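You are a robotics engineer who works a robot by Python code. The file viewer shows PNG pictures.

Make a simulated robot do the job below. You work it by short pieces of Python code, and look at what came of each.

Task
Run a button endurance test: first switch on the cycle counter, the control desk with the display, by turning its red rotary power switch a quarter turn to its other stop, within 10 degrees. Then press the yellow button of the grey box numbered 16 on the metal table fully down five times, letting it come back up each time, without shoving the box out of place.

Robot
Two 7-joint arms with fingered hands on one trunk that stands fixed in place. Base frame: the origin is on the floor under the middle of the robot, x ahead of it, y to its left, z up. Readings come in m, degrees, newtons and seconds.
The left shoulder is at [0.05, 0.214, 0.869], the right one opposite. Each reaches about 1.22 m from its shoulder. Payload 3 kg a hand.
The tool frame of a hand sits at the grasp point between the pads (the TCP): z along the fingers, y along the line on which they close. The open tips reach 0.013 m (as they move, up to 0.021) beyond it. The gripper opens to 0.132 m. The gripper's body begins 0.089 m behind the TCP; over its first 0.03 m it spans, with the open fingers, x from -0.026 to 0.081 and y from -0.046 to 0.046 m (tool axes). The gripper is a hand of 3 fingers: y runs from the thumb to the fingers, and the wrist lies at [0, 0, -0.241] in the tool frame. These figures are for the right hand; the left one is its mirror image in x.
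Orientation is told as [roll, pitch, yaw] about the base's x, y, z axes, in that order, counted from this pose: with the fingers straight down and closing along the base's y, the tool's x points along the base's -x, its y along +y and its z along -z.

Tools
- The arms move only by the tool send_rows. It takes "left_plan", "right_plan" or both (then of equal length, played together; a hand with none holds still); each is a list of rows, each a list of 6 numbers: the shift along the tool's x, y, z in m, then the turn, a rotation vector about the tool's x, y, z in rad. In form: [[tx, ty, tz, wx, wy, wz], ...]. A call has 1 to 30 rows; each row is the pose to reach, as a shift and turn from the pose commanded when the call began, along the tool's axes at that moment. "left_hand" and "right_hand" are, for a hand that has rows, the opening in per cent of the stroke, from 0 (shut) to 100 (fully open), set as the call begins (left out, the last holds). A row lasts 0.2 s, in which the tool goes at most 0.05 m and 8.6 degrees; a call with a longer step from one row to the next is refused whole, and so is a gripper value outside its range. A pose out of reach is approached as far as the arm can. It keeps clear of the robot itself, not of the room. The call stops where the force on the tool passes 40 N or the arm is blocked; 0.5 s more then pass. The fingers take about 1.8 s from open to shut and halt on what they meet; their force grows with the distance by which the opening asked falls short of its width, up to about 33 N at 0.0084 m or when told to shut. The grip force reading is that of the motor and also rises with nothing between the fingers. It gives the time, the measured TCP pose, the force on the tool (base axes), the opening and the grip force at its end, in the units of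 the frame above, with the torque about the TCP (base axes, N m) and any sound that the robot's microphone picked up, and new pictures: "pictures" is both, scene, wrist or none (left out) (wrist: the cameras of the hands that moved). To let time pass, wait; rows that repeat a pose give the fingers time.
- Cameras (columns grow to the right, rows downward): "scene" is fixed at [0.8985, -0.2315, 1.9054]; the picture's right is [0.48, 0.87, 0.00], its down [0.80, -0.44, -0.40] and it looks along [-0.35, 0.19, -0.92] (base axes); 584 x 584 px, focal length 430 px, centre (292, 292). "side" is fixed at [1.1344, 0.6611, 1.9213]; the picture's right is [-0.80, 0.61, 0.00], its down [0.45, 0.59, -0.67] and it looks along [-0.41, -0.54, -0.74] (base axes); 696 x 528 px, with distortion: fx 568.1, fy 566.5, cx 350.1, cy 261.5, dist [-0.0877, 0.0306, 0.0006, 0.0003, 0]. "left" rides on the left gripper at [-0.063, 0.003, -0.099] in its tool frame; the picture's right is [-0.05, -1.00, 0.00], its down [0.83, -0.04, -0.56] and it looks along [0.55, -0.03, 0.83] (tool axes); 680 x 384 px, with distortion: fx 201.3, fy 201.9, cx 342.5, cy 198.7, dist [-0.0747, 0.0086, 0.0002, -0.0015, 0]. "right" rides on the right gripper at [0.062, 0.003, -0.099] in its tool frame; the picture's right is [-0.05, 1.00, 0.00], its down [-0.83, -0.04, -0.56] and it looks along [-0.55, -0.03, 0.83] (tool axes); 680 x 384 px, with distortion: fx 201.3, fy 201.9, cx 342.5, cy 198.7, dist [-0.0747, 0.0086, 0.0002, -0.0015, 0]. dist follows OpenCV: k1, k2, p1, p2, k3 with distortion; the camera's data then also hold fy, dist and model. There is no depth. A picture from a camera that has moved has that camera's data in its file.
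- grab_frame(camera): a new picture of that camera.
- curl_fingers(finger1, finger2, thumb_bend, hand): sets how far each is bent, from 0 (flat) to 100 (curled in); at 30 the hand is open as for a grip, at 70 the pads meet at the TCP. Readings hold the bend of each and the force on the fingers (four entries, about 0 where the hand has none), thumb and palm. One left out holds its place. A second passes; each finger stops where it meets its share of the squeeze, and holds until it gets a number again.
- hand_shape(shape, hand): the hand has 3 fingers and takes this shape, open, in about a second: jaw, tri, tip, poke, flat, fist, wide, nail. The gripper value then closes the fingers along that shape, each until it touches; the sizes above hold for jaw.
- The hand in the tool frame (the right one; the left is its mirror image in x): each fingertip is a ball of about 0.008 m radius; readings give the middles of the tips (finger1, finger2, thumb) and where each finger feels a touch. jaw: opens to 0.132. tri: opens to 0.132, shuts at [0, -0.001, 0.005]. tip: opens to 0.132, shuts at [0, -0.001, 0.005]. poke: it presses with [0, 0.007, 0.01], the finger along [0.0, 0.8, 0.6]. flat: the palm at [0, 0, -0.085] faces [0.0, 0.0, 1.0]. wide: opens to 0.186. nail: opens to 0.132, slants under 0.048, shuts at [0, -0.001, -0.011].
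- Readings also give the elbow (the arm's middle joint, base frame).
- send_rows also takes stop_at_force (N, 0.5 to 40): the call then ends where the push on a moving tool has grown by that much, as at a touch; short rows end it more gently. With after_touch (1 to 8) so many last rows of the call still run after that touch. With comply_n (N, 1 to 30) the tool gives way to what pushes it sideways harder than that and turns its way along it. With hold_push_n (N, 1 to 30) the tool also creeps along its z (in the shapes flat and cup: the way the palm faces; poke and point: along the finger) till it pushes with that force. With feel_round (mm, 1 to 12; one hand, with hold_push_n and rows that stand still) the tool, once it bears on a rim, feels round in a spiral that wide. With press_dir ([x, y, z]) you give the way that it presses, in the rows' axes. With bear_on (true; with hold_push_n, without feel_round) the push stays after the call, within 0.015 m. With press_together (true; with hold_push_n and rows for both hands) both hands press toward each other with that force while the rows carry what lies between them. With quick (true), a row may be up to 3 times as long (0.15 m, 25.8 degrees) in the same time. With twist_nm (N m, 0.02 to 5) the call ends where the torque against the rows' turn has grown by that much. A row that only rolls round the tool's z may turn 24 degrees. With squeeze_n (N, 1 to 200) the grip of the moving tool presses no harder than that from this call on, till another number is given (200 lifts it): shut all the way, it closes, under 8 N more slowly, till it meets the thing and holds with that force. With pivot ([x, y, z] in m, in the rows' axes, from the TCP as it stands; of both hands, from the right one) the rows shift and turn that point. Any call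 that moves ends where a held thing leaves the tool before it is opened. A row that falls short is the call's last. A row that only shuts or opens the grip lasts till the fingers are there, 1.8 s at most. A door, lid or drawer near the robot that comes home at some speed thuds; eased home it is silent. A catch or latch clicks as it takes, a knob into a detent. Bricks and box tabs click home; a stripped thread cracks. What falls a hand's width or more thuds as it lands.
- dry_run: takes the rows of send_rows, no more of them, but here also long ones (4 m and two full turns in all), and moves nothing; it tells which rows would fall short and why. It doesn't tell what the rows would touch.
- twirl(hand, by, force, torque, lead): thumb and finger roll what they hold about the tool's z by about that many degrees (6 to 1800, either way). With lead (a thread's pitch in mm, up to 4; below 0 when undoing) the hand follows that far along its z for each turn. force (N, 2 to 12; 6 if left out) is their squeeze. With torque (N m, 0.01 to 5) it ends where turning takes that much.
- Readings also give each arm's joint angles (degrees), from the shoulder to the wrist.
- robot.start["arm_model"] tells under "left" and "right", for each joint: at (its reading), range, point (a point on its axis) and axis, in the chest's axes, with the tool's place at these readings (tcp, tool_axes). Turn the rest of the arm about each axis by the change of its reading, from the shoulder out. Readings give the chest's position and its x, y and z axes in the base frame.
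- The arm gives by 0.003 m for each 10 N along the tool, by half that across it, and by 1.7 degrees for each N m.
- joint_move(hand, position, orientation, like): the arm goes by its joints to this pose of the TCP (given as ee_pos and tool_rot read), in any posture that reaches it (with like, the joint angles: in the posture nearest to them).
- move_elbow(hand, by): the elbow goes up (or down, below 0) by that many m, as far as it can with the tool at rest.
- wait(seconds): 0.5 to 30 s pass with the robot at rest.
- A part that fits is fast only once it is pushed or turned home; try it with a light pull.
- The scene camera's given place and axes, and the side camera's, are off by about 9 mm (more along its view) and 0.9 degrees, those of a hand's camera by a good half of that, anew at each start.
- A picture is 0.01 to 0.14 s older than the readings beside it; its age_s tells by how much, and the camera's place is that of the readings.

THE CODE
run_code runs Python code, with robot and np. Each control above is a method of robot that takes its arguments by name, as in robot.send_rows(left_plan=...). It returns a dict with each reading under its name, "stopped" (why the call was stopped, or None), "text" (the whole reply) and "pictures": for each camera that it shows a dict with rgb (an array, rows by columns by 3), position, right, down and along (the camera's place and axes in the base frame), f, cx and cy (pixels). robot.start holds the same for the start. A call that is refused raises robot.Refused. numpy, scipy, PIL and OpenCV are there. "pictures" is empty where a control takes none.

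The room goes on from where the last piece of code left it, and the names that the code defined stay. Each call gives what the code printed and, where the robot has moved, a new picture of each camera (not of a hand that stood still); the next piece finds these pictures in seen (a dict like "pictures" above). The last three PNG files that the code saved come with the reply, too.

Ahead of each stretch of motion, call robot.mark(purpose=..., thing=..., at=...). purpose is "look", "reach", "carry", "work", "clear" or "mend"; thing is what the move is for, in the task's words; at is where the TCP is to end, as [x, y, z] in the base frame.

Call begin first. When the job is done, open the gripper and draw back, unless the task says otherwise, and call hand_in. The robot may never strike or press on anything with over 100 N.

Request:
begin()

```text
The code runs in /workdir/runs/start0.
clock: 0.0
left_ee_pos: [0.4291, 0.0852, 1.1869]
left_tool_rot: [0.0, 0.0, -8.5]
left_contact_force: [-0.4, 0.5, -0.5]
left_moment: [0.01, 0.01, 0.03]
left_gripper_width: 0.1319
left_finger_force: 0.0
left_shape: jaw
left_bend: [30.0, 30.0, 30.0]
left_finger forces: [0.0, 0.0, 0.0, 0.0, 0.1, 0.1]
left_fingertips: [[-0.0114, 0.0733, 0.0045], [0.0124, 0.0743, 0.0053], [0.0002, -0.0743, 0.0037]]
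left_joint angles: [-12.4, 0.3, -3.8, 19.7, 7.8, 33.4, 95.3]
left_elbow: [0.1847, 0.1457, 1.4969]
right_ee_pos: [0.5368, -0.329, 1.1232]
right_tool_rot: [0.0, 0.0, -8.6]
right_contact_force: [-0.7, -0.5, -0.7]
right_moment: [0.0, 0.02, 0.01]
right_gripper_width: 0.132
right_finger_force: 0.1
right_shape: jaw
right_bend: [30.0, 30.0, 30.0]
right_finger forces: [0.1, 0.1, 0.0, 0.1, 0.1, 0.0]
right_fingertips: [[0.0112, 0.074, 0.0049], [-0.0112, 0.0743, 0.0047], [0.0007, -0.0745, 0.004]]
right_joint angles: [12.3, 5.2, 0.7, 17.9, -1.4, 30.9, -94.1]
right_elbow: [0.2957, -0.2746, 1.458]
chest position: [-0.0005, -0.0004, 0.9544]
chest axes: [[1.0, 0.0, 0.0], [0.0, 1.0, 0.0], [0.0, 0.0, 1.0]]
at 0 s; pictures: scene, right, left, side
```

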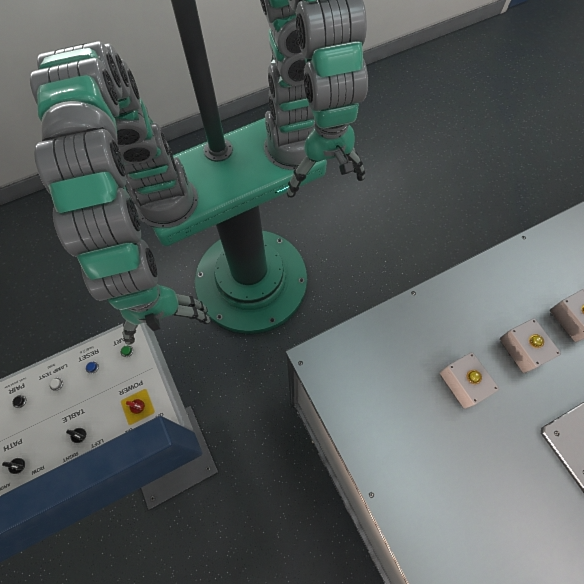

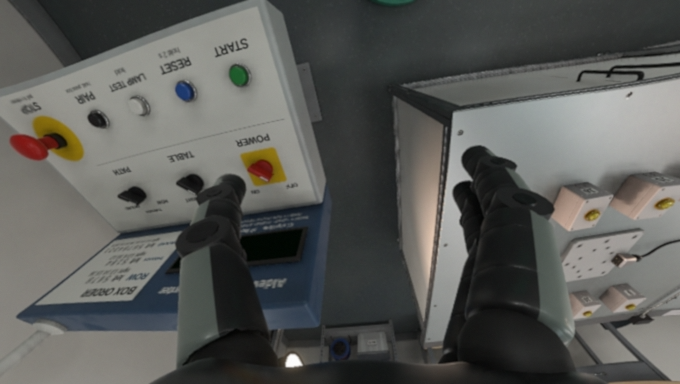

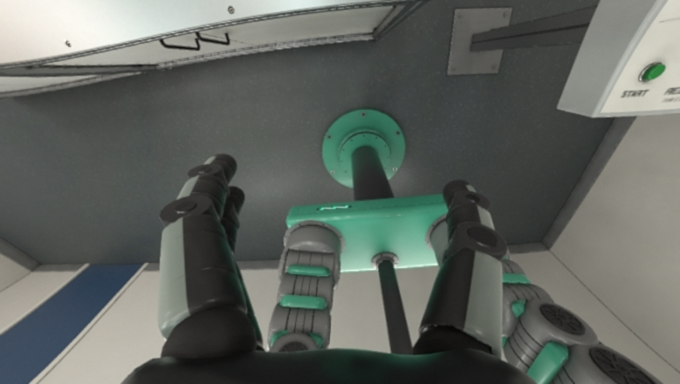

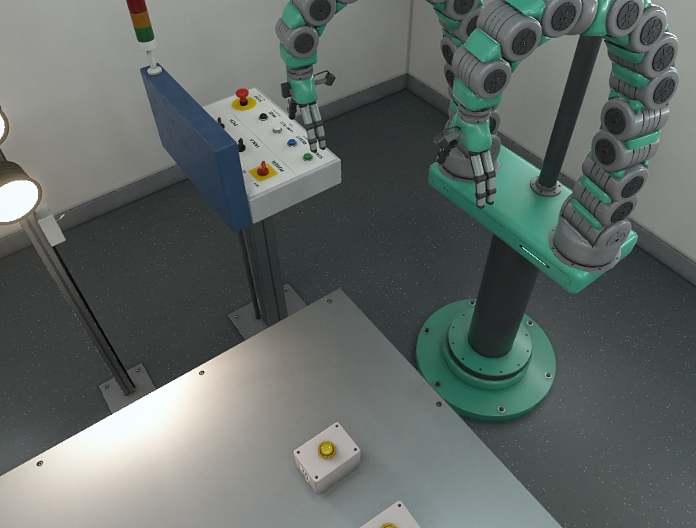

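```python
import numpy as np, cv2
from PIL import Image
st=robot.start
print(st.keys())
for k,p in st['pictures'].items():
    print(k,{a:(b if a!='rgb' else b.shape) for a,b in p.items()})
    Image.fromarray(p['rgb']).save(f'/workdir/s_{k}.png')
print(st['arm_model'])
def crop(img,x0,y0,x1,y1,s,name,rot=0):
    im=Image.fromarray(img).crop((x0,y0,x1,y1)).resize((int((x1-x0)*s),int((y1-y0)*s)),Image.BICUBIC)
    if rot: im=im.rotate(rot,expand=True)
    im.save(name)
P=st['pictures']
crop(P['right']['rgb'],0,0,340,340,3.5,'a.png',180)
crop(P['scene']['rgb'],0,300,240,540,4.5,'b.png',0)
crop(P['right']['rgb'],520,130,680,340,5,'c.png',180)
```

```text
dict_keys(['stopped', 'text', 'clock', 'left_ee_pos', 'left_tool_rot', 'left_contact_force', 'left_moment', 'left_gripper_width', 'left_finger_force', 'left_shape', 'left_bend', 'left_finger forces', 'left_fingertips', 'left_joint angles', 'left_elbow', 'right_ee_pos', 'right_tool_rot', 'right_contact_force', 'right_moment', 'right_gripper_width', 'right_finger_force', 'right_shape', 'right_bend', 'right_finger forces', 'right_fingertips', 'right_joint angles', 'right_elbow', 'chest position', 'chest axes', 'pictures', 'arm_model'])
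scene {'position': array([ 0.8985, -0.2315,  1.9054]), 'right': array([0.4848, 0.8746, 0.    ]), 'down': array([ 0.8012, -0.4441, -0.4011]), 'along': array([-0.3508,  0.1945, -0.916 ]), 'f': 430.3, 'cx': 292.0, 'cy': 292.0, 'age_s': 0.114, 'rgb': (584, 584, 3)}
right {'position': array([ 0.4764, -0.3158,  1.222 ]), 'right': array([2.015e-01, 9.795e-01, 4.000e-04]), 'down': array([ 0.814 , -0.1677,  0.5562]), 'along': array([ 0.5448, -0.1117, -0.8311]), 'f': 201.3, 'cx': 342.5, 'cy': 198.7, 'fy': 201.9, 'dist': array([-0.0747,  0.0086,  0.0002, -0.0015,  0.    ]), 'model': 'radial', 'age_s': 0.111, 'rgb': (384, 680, 3)}
left {'position': array([0.4903, 0.0798, 1.288 ]), 'right': array([-9.720e-02, -9.952e-01, -4.000e-04]), 'down': array([-0.8275,  0.0807,  0.5555]), 'along': array([-0.5529,  0.0543, -0.8315]), 'f': 201.3, 'cx': 342.5, 'cy': 198.7, 'fy': 201.9, 'dist': array([-0.0747,  0.0086,  0.0002, -0.0015,  0.    ]), 'model': 'radial', 'age_s': 0.111, 'rgb': (384, 680, 3)}
side {'position': array([1.1344, 0.6611, 1.9213]), 'right': array([-0.796 ,  0.6054,  0.    ]), 'down': array([ 0.4471,  0.5879, -0.6742]), 'along': array([-0.4081, -0.5366, -0.7386]), 'f': 568.1, 'cx': 350.1, 'cy': 261.5, 'fy': 566.5, 'dist': array([-0.0877,  0.0306,  0.0006,  0.0003,  0.    ]), 'model': 'radial', 'age_s': 0.113, 'rgb': (528, 696, 3)}
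{'left': {'at': [-12.37, 0.32, -3.84, 19.68, 7.81, 33.41, 95.27], 'range': [[-141.0, 141.0], [-24.0, 37.0], [-36.0, 36.0], [-17.0, 37.0], [-164.0, 164.0], [-39.0, 39.0], [-172.0, 172.0]], 'point': [[0.05, 0.2138, -0.085], [0.0512, 0.2135, 0.1515], [0.0527, 0.208, 0.3028], [0.1849, 0.1455, 0.5429], [0.2573, 0.1275, 0.5564], [0.4279, 0.0853, 0.4749], [0.4279, 0.0854, 0.4149]], 'axis': [[0.0, 0.0, 1.0], [0.6427, 2.9304, 0.0], [-1.9533, 0.4284, 0.0339], [0.8581, 3.8701, 0.535], [-0.9553, 0.2363, -0.1774], [0.7204, 2.9122, 0.0], [0.0003, -0.0001, 1.0]], 'slides': [False, False, False, False, False, False, False], 'tcp': [0.4278, 0.0854, 0.2335], 'tool_axes': [[-0.9887, 0.15, 0.0003], [0.15, 0.9887, 0.0], [-0.0003, 0.0001, -1.0]]}, 'right': {'at': [12.27, 5.23, 0.72, 17.93, -1.38, 30.86, -94.1], 'range': [[-141.0, 141.0], [-24.0, 37.0], [-36.0, 36.0], [-17.0, 37.0], [-164.0, 164.0], [-39.0, 39.0], [-172.0, 172.0]], 'point': [[0.05, -0.2137, -0.085], [0.0702, -0.2181, 0.1499], [0.11, -0.2278, 0.2958], [0.2969, -0.2749, 0.5055], [0.3707, -0.2916, 0.5089], [0.5375, -0.3292, 0.4109], [0.5374, -0.3292, 0.3509]], 'axis': [[0.0, 0.0, -1.0], [0.6377, 2.9314, 0.0], [1.8816, -0.4093, -0.5404], [0.8764, 3.9016, 0.0963], [0.9745, -0.22, 0.045], [0.6607, 2.9263, -0.0002], [-0.0001, 0.0, -1.0]], 'slides': [False, False, False, False, False, False, False], 'tcp': [0.5374, -0.3292, 0.1695], 'tool_axes': [[-0.9887, 0.15, 0.0001], [0.15, 0.9887, -0.0001], [-0.0001, 0.0, -1.0]]}}
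at 0 s; pictures: a.png, b.png, c.png
```

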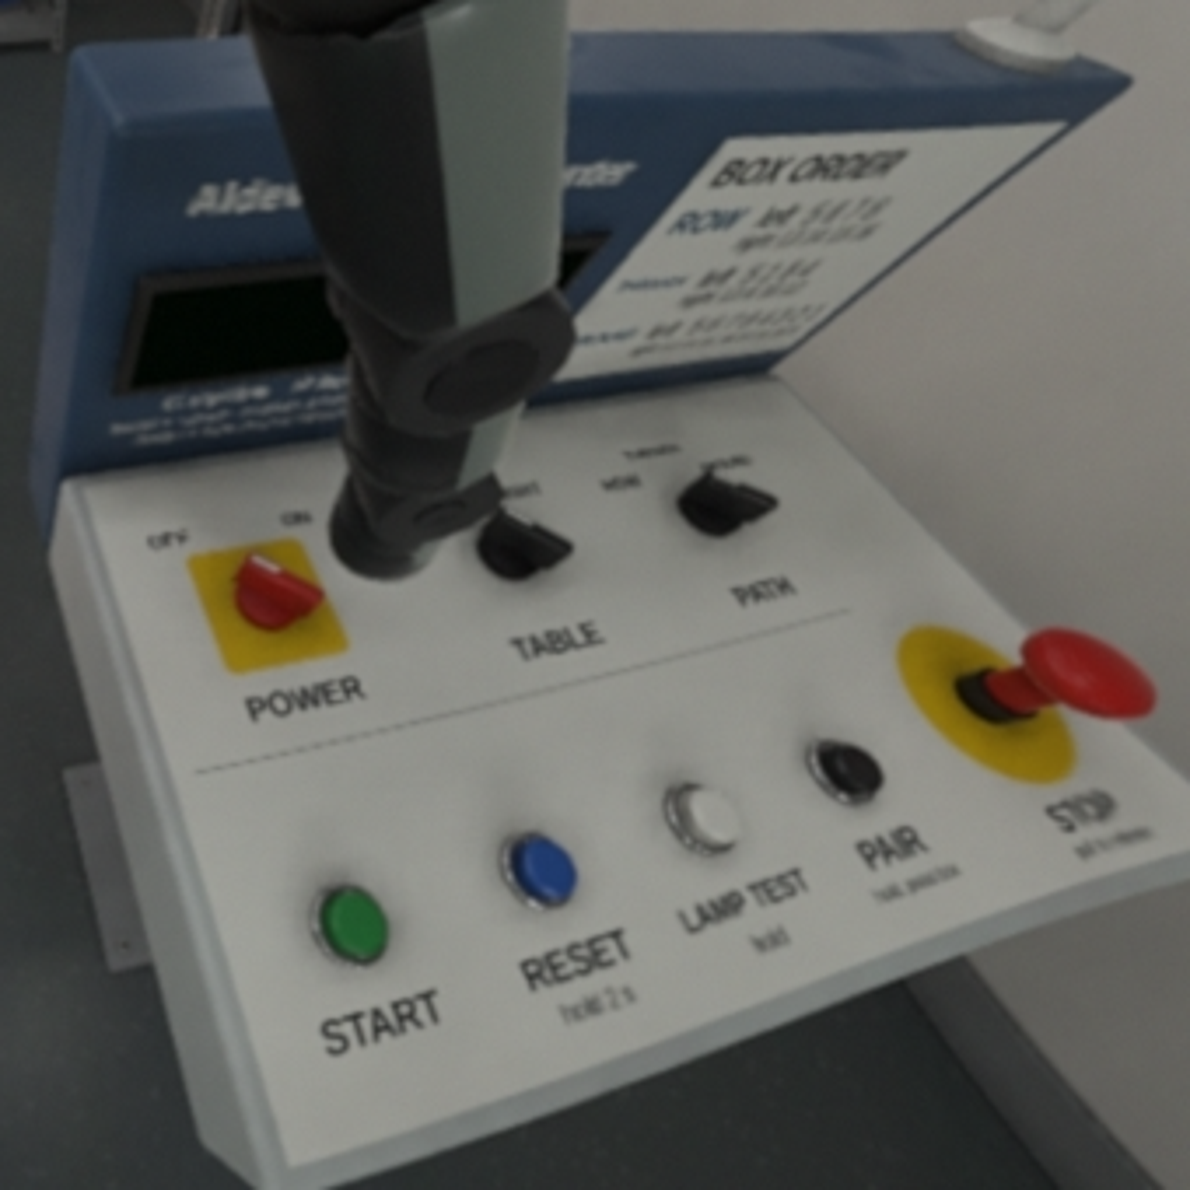

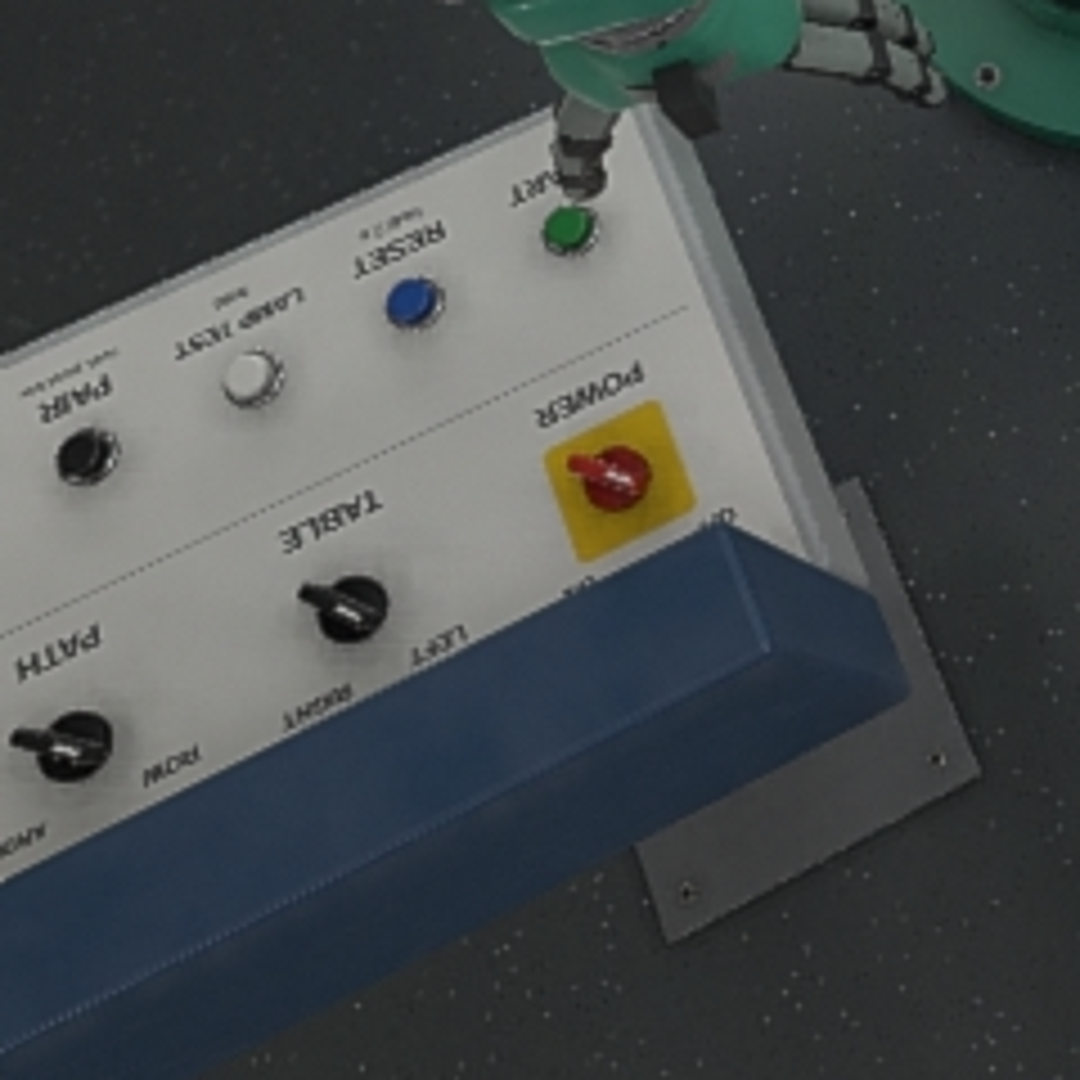

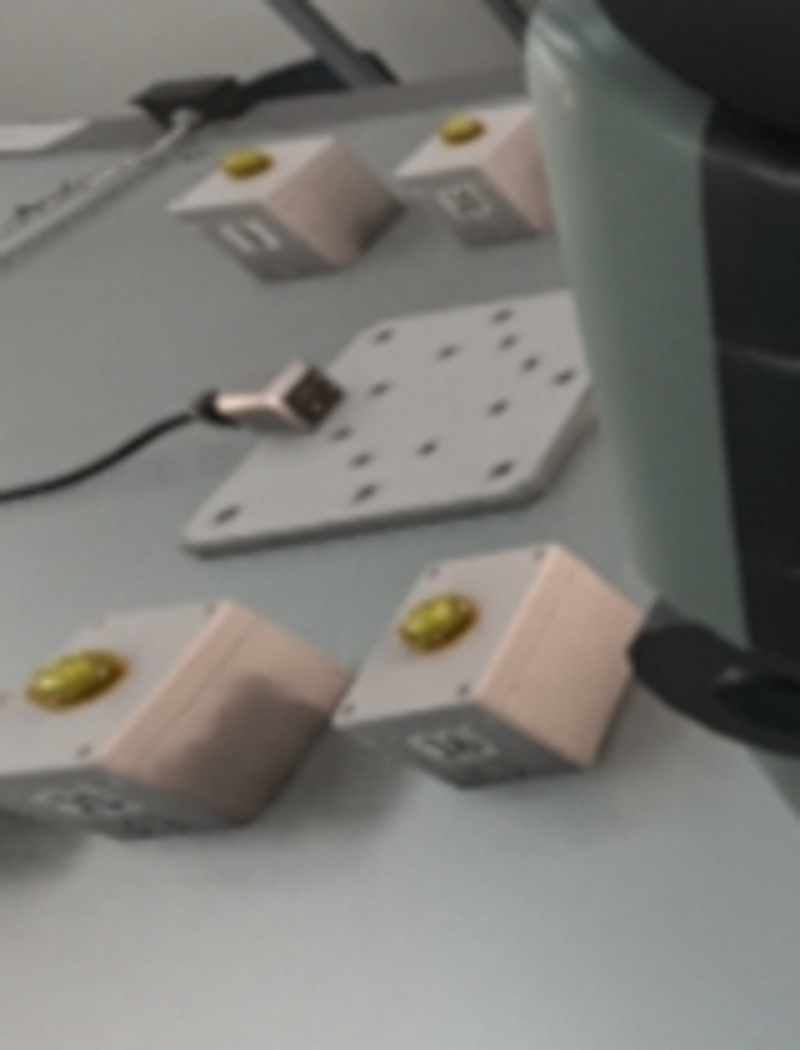

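```python
crop(P['side']['rgb'],270,400,450,528,6,'a.png')
crop(P['side']['rgb'],190,70,350,230,7,'b.png')
crop(P['scene']['rgb'],420,280,584,420,7,'c.png')
```

```text
at 0 s; pictures: a.png, b.png, c.png
```

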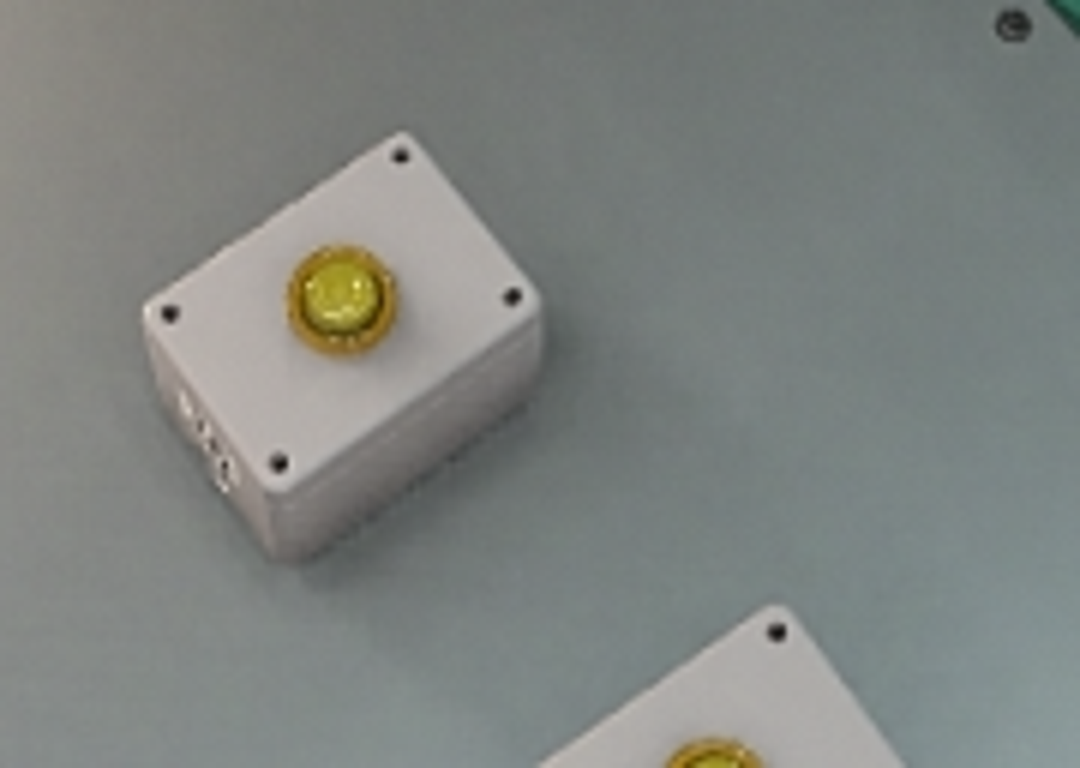

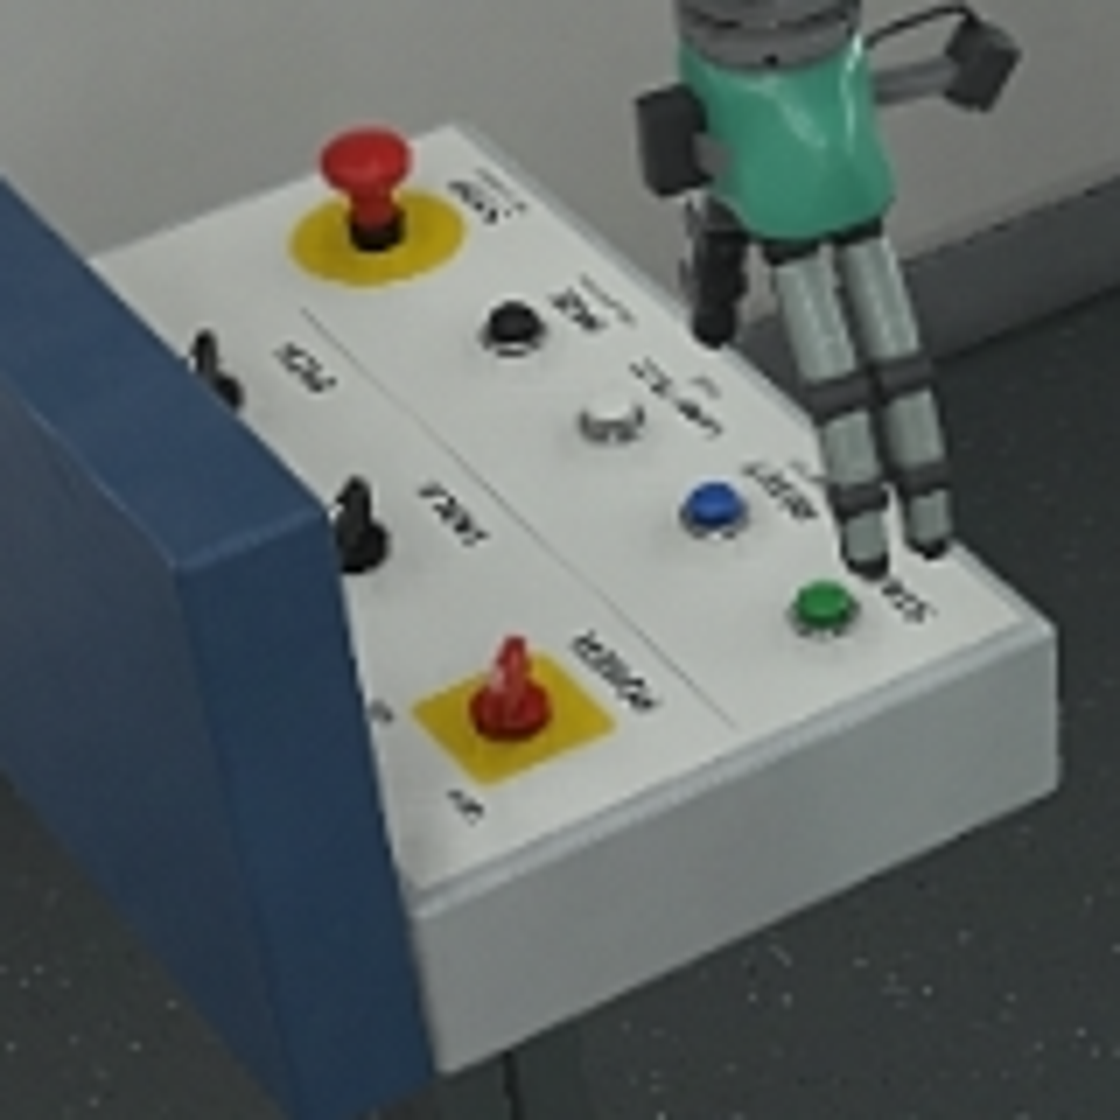

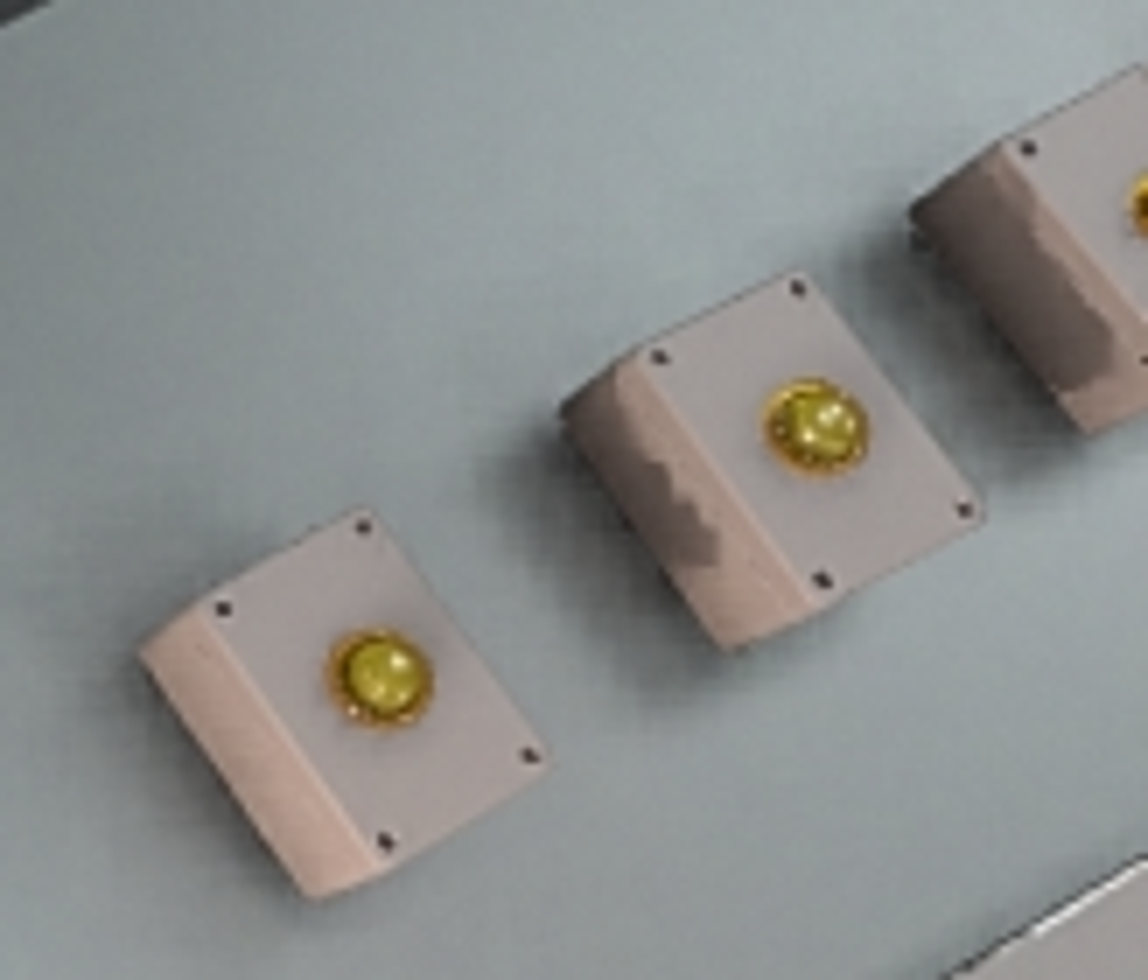

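```python
from scipy.spatial.transform import Rotation as Rot
from scipy.optimize import least_squares
def camR(p):
    R=np.array([p['right'],p['down'],p['along']],float).T
    u,s,vt=np.linalg.svd(R); return u@vt
def proj(p,X,d=None):
    R=camR(p); c=np.array(p['position'],float)
    if d is not None:
        c=c+R@d[:3]; R=R@Rot.from_rotvec(d[3:]).as_matrix()
    q=(np.atleast_2d(X)-c)@R
    x=q[:,0]/q[:,2]; y=q[:,1]/q[:,2]
    k=p.get('dist',np.zeros(5)); r2=x*x+y*y
    rad=1+k[0]*r2+k[1]*r2**2+k[4]*r2**3
    xd=x*rad+2*k[2]*x*y+k[3]*(r2+2*x*x); yd=y*rad+k[2]*(r2+2*y*y)+2*k[3]*x*y
    return np.c_[p['f']*xd+p['cx'],p.get('fy',p['f'])*yd+p['cy']]
def ray(p,uv,d=None):
    K=np.array([[p['f'],0,p['cx']],[0,p.get('fy',p['f']),p['cy']],[0,0,1]])
    n=cv2.undistortPointsIter(np.array([[uv]],float),K,np.array(p.get('dist',np.zeros(5)),float),None,None,(3,100,1e-10))[0,0]
    R=camR(p); c=np.array(p['position'],float)
    if d is not None:
        c=c+R@d[:3]; R=R@Rot.from_rotvec(d[3:]).as_matrix()
    v=R@np.array([n[0],n[1],1]); return c,v/np.linalg.norm(v)
def tri(rays):
    A=np.zeros((3,3));b=np.zeros(3)
    for c,v in rays:
        M=np.eye(3)-np.outer(v,v);A+=M;b+=M@c
    return np.linalg.solve(A,b)
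ra=lambda u,v:(340-u/3.5,340-v/3.5)
sb=lambda u,v:(u/4.5,300+v/4.5)
db=lambda u,v:(190+u/7,70+v/7)
da=lambda u,v:(270+u/6,400+v/6)
sc=lambda u,v:(420+u/7,280+v/7)
rc=lambda u,v:(680-u/5,340-v/5)
F={
'yOFF':dict(right=ra(187,553),scene=sb(697,508),side=db(490,787)),
'yON':dict(right=ra(297,537),scene=sb(582,564),side=db(411,711)),
'yNR':dict(right=ra(350,653),scene=sb(543,453),side=db(541,650)),
'yNL':dict(right=ra(229,676),scene=sb(659,399),side=db(617,722)),
'green':dict(right=ra(357,922),scene=sb(567,229),side=db(824,600)),
'blue':dict(right=ra(545,868),scene=sb(410,301),side=db(714,500)),
'white':dict(right=ra(712,817),scene=sb(247,376),side=db(612,410)),
'black':dict(right=ra(852,769),scene=sb(82,457),side=db(512,319)),
'dash0':dict(right=ra(193,773),scene=sb(688,308),side=db(737,727)),
'dash1':dict(right=ra(850,610),side=db(301,308)),
'stop':dict(right=ra(1090,672),side=db(366,155)),
's00':dict(right=rc(463,690),scene=sc(223,609),side=da(401,156)),
's01':dict(right=rc(347,709),scene=sc(363,527),side=da(512,297)),
's11':dict(right=rc(433,571),scene=sc(529,755),side=da(279,463)),
's10':dict(right=rc(540,553),scene=sc(385,841),side=da(170,314)),
'btn':dict(right=rc(438,618),scene=sc(383,676),side=da(341,295)),
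'b2s00':dict(scene=sc(659,357),side=da(777,632),right=rc(84,751)),
'blueTopF':dict(right=ra(115,128),scene=sb(722,524),side=db(325,512)),
'blueTopB':dict(right=ra(78,47),scene=sb(770,650),side=db(178,570)),
}
for k,o in F.items():
    X=tri([ray(P[c],uv) for c,uv in o.items()])
    print(k,X.round(4),{c:(proj(P[c],X)[0]-uv).round(1).tolist() for c,uv in o.items()})
crop(P['scene']['rgb'],270,220,550,520,4,'a.png')
crop(P['side']['rgb'],180,280,460,420,4,'b.png')
crop(P['right']['rgb'],400,70,680,270,4,'c.png')
```

```text
yOFF [ 0.6187 -0.4335  0.9326] {'right': [3.4, 1.3], 'scene': [-4.4, -5.1], 'side': [-3.2, 2.5]}
yON [ 0.6173 -0.4917  0.9322] {'right': [2.4, 2.1], 'scene': [-4.0, -4.8], 'side': [-2.3, 2.5]}
yNR [ 0.5578 -0.4889  0.935 ] {'right': [2.4, 3.2], 'scene': [-3.9, -5.1], 'side': [-2.0, 2.8]}
yNL [ 0.5597 -0.4304  0.9359] {'right': [3.6, 3.2], 'scene': [-4.8, -5.2], 'side': [-2.4, 2.9]}
green [ 0.4613 -0.4345  0.9502] {'right': [4.8, 2.2], 'scene': [-3.5, -5.3], 'side': [-3.3, 2.1]}
blue [ 0.4602 -0.5135  0.952 ] {'right': [1.6, 3.1], 'scene': [-2.3, -5.6], 'side': [-2.7, 2.4]}
white [ 0.4571 -0.5963  0.9486] {'right': [-0.5, 2.7], 'scene': [-1.7, -5.5], 'side': [-2.4, 2.7]}
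black [ 0.4559 -0.6788  0.9471] {'right': [-3.0, 3.2], 'scene': [-1.7, -5.7], 'side': [-2.1, 3.7]}
dash0 [ 0.5243 -0.4004  0.9364] {'right': [4.3, 2.6], 'scene': [-4.5, -4.9], 'side': [-2.7, 2.6]}
dash1 [ 0.5128 -0.7469  0.9458] {'right': [-5.2, 1.9], 'side': [0.8, 2.2]}
stop [ 0.4585 -0.7764  0.9848] {'right': [-11.9, 1.3], 'side': [0.5, 3.1]}
s00 [0.8523 0.2345 0.8607] {'right': [1.1, 1.9], 'scene': [-4.1, -4.2], 'side': [-3.6, 4.2]}
s01 [0.8529 0.2964 0.8613] {'right': [0.9, 1.9], 'scene': [-3.9, -4.1], 'side': [-3.5, 4.2]}
s11 [0.9449 0.2956 0.862 ] {'right': [0.6, 1.7], 'scene': [-3.9, -4.3], 'side': [-3.8, 4.0]}
s10 [0.9444 0.2335 0.861 ] {'right': [0.8, 1.6], 'scene': [-4.0, -4.2], 'side': [-3.7, 3.8]}
btn [0.8988 0.2647 0.8683] {'right': [1.4, 1.6], 'scene': [-4.2, -4.0], 'side': [-3.9, 4.2]}
b2s00 [0.8546 0.4312 0.8619] {'scene': [-3.8, -4.2], 'side': [-3.6, 4.3], 'right': [0.4, 2.0]}
blueTopF [ 0.6809 -0.3928  1.1099] {'right': [3.7, 3.6], 'scene': [-5.6, -4.1], 'side': [-2.0, 3.7]}
blueTopB [ 0.7357 -0.3952  1.1103] {'right': [4.1, 2.7], 'scene': [-6.0, -3.3], 'side': [-1.9, 3.3]}
at 0 s; pictures: a.png, b.png, c.png
```

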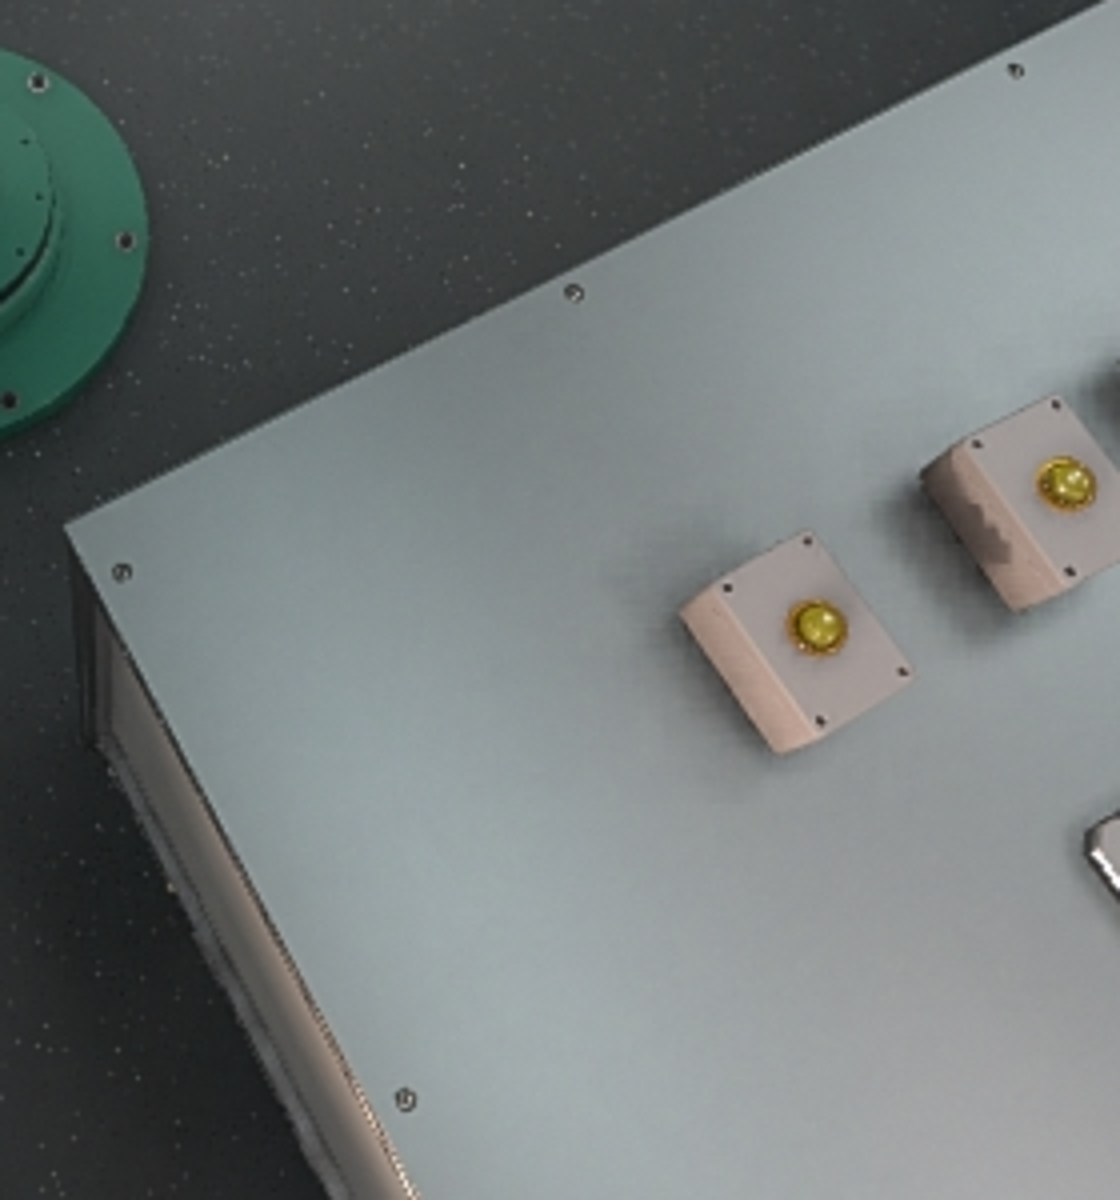

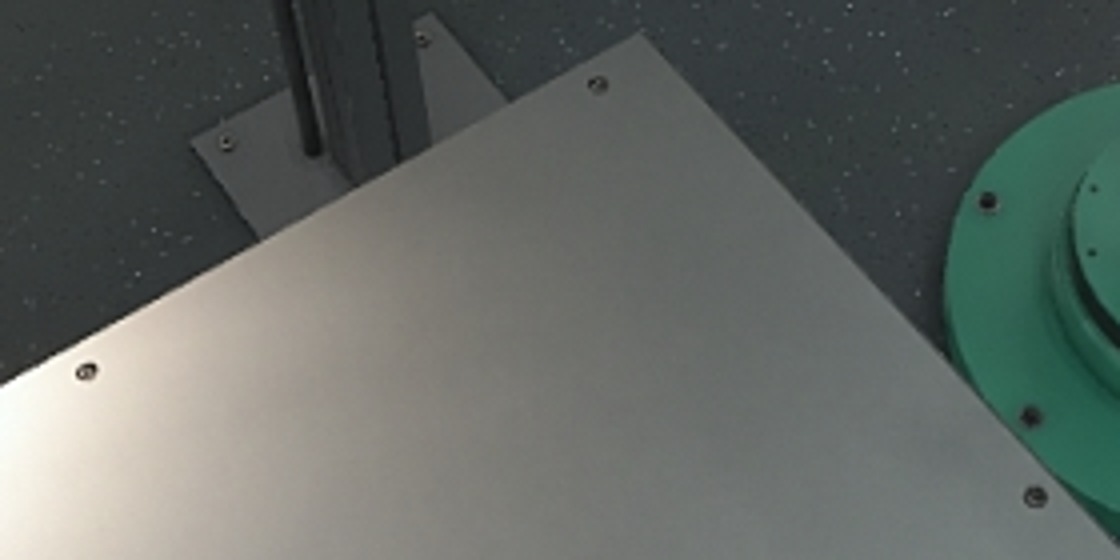

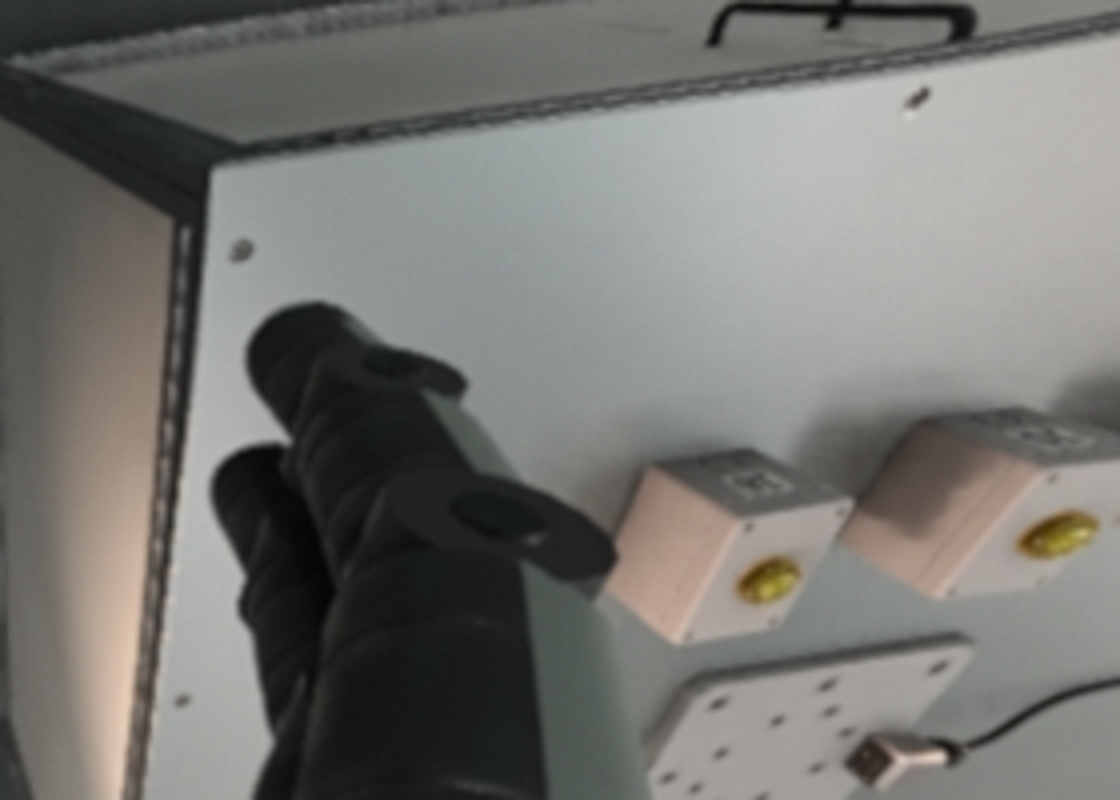

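```python
R0=np.array([[-1,0,0],[0,1,0],[0,0,-1.]])
def toolR(rpy): return Rot.from_euler('xyz',rpy,degrees=True).as_matrix()@R0
def rpy_of(R): return Rot.from_matrix(R@R0.T).as_euler('xyz',degrees=True)
tips={}
for h in ['left','right']:
    R=toolR(st[h+'_tool_rot']); 
    tips[h]=np.array(st[h+'_ee_pos'])+np.array(st[h+'_fingertips'])@R.T
    print(h,tips[h]); 
    for c in ['scene','side',h]: print(c,proj(P[c],tips[h]).round(1).tolist())
def multi(lst,name,cols=2):
    ims=[]
    for img,x0,y0,x1,y1,s in lst:
        ims.append(Image.fromarray(img).crop((x0,y0,x1,y1)).resize((int((x1-x0)*s),int((y1-y0)*s)),Image.BICUBIC))
    w=max(i.width for i in ims);h=max(i.height for i in ims)
    o=Image.new('RGB',(w*cols,h*((len(ims)+cols-1)//cols)))
    for k,i in enumerate(ims): o.paste(i,((k%cols)*w,(k//cols)*h))
    o.save(name)
g=lambda a:(255*(a/255.)**0.6).astype(np.uint8)
multi([(g(P['scene']['rgb']),280,130,380,230,6),(g(P['scene']['rgb']),115,270,215,370,6),(g(P['side']['rgb']),420,120,520,220,6),(g(P['side']['rgb']),260,70,360,170,6)],'a.png')
multi([(g(P['scene']['rgb']),185,215,315,345,4.5),(g(P['side']['rgb']),410,280,560,430,4),(g(P['left']['rgb']),315,100,415,200,6),(g(P['left']['rgb']),430,0,680,130,2.4)],'b.png')
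```

```text
left [[0.45120921 0.15600984 1.1824    ]
 [0.42781844 0.16051672 1.1816    ]
 [0.41791996 0.01174568 1.1832    ]]
scene [[350.7, 176.3], [346.6, 167.9], [282.1, 192.3]]
side [[472.9, 207.9], [482.9, 204.6], [434.6, 164.3]]
left [[218.4, 163.9], [227.8, 197.3], [460.9, 192.7]]
right [[ 0.53679154 -0.25415723  1.1183    ]
 [ 0.55898455 -0.2572102   1.1185    ]
 [ 0.52496749 -0.40255768  1.1192    ]]
scene [[192.4, 310.4], [195.6, 320.4], [118.0, 340.4]]
side [[316.7, 149.4], [308.2, 152.2], [286.7, 119.3]]
right [[468.1, 165.9], [458.8, 198.5], [221.0, 193.7]]
at 0 s; pictures: a.png, b.png
```

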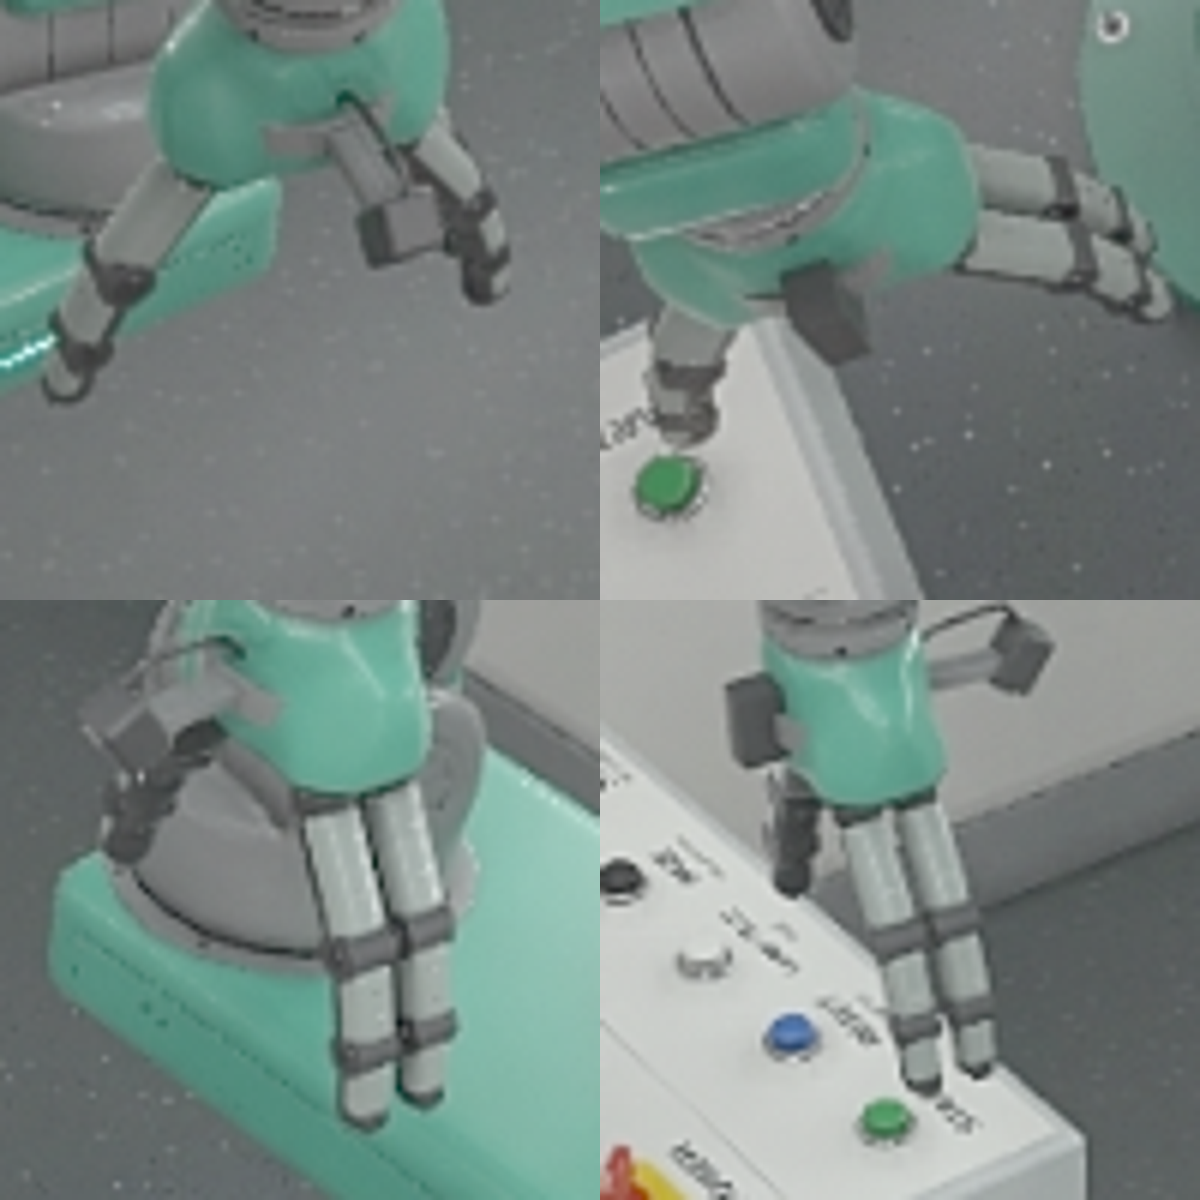

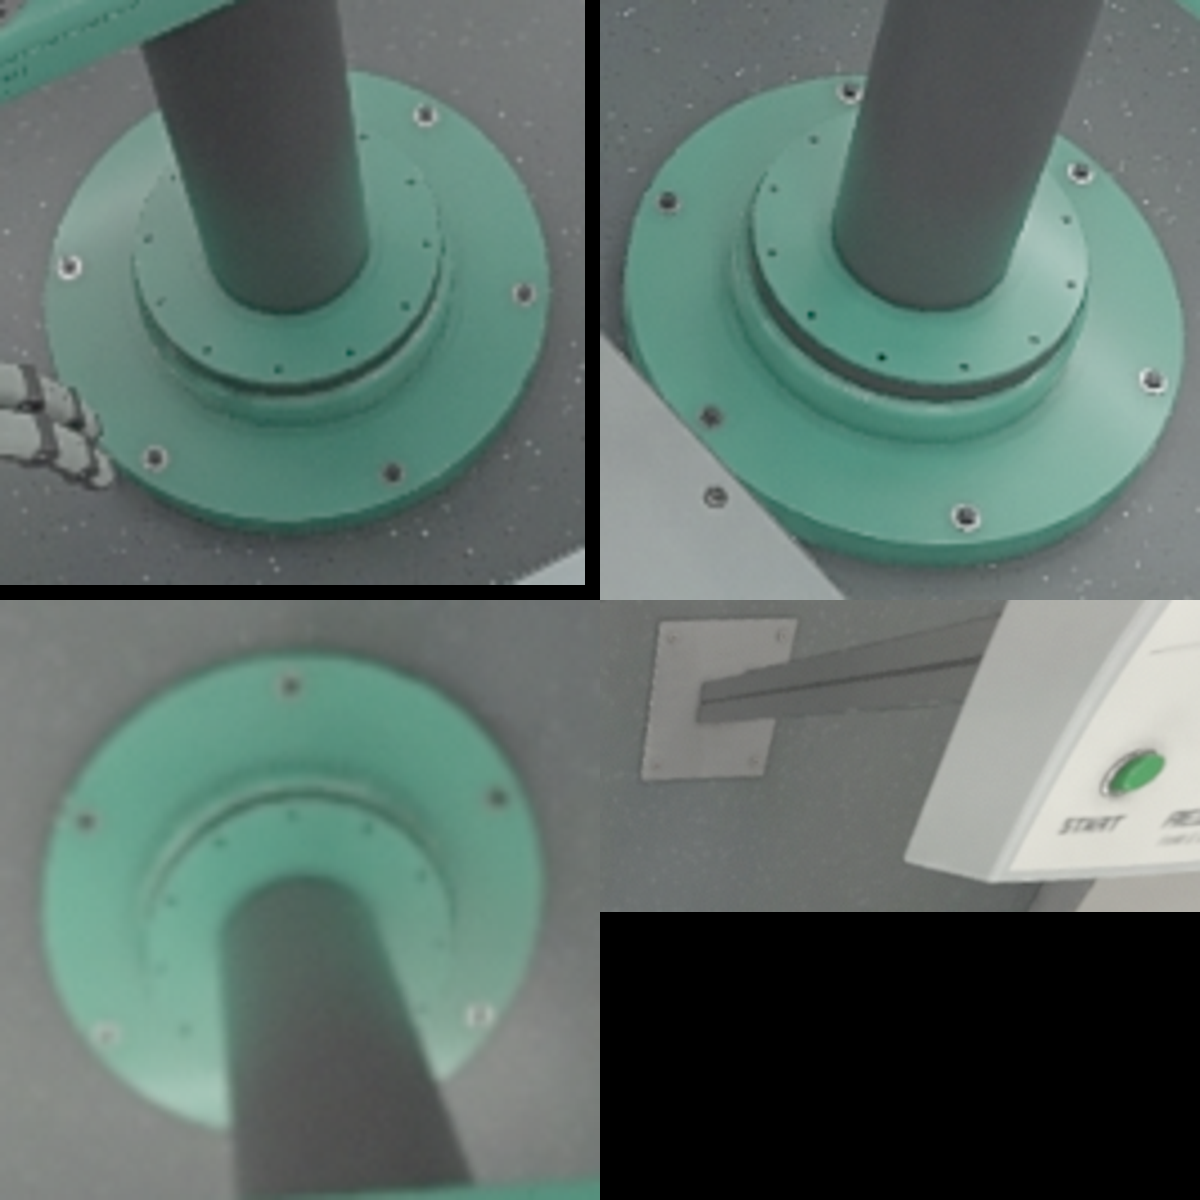

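```python
multi([(g(P['right']['rgb']),190,150,290,250,6),(g(P['right']['rgb']),430,130,530,230,6),(g(P['left']['rgb']),170,140,270,240,6),(g(P['left']['rgb']),420,150,520,250,6)],'a.png')
multi([(P['right']['rgb'],235,140,295,200,10),(P['scene']['rgb'],110,380,170,440,10),(P['side']['rgb'],235,140,295,200,10),(P['right']['rgb'],570,170,610,210,15)],'b.png')
```

```text
at 0 s; pictures: a.png, b.png
```

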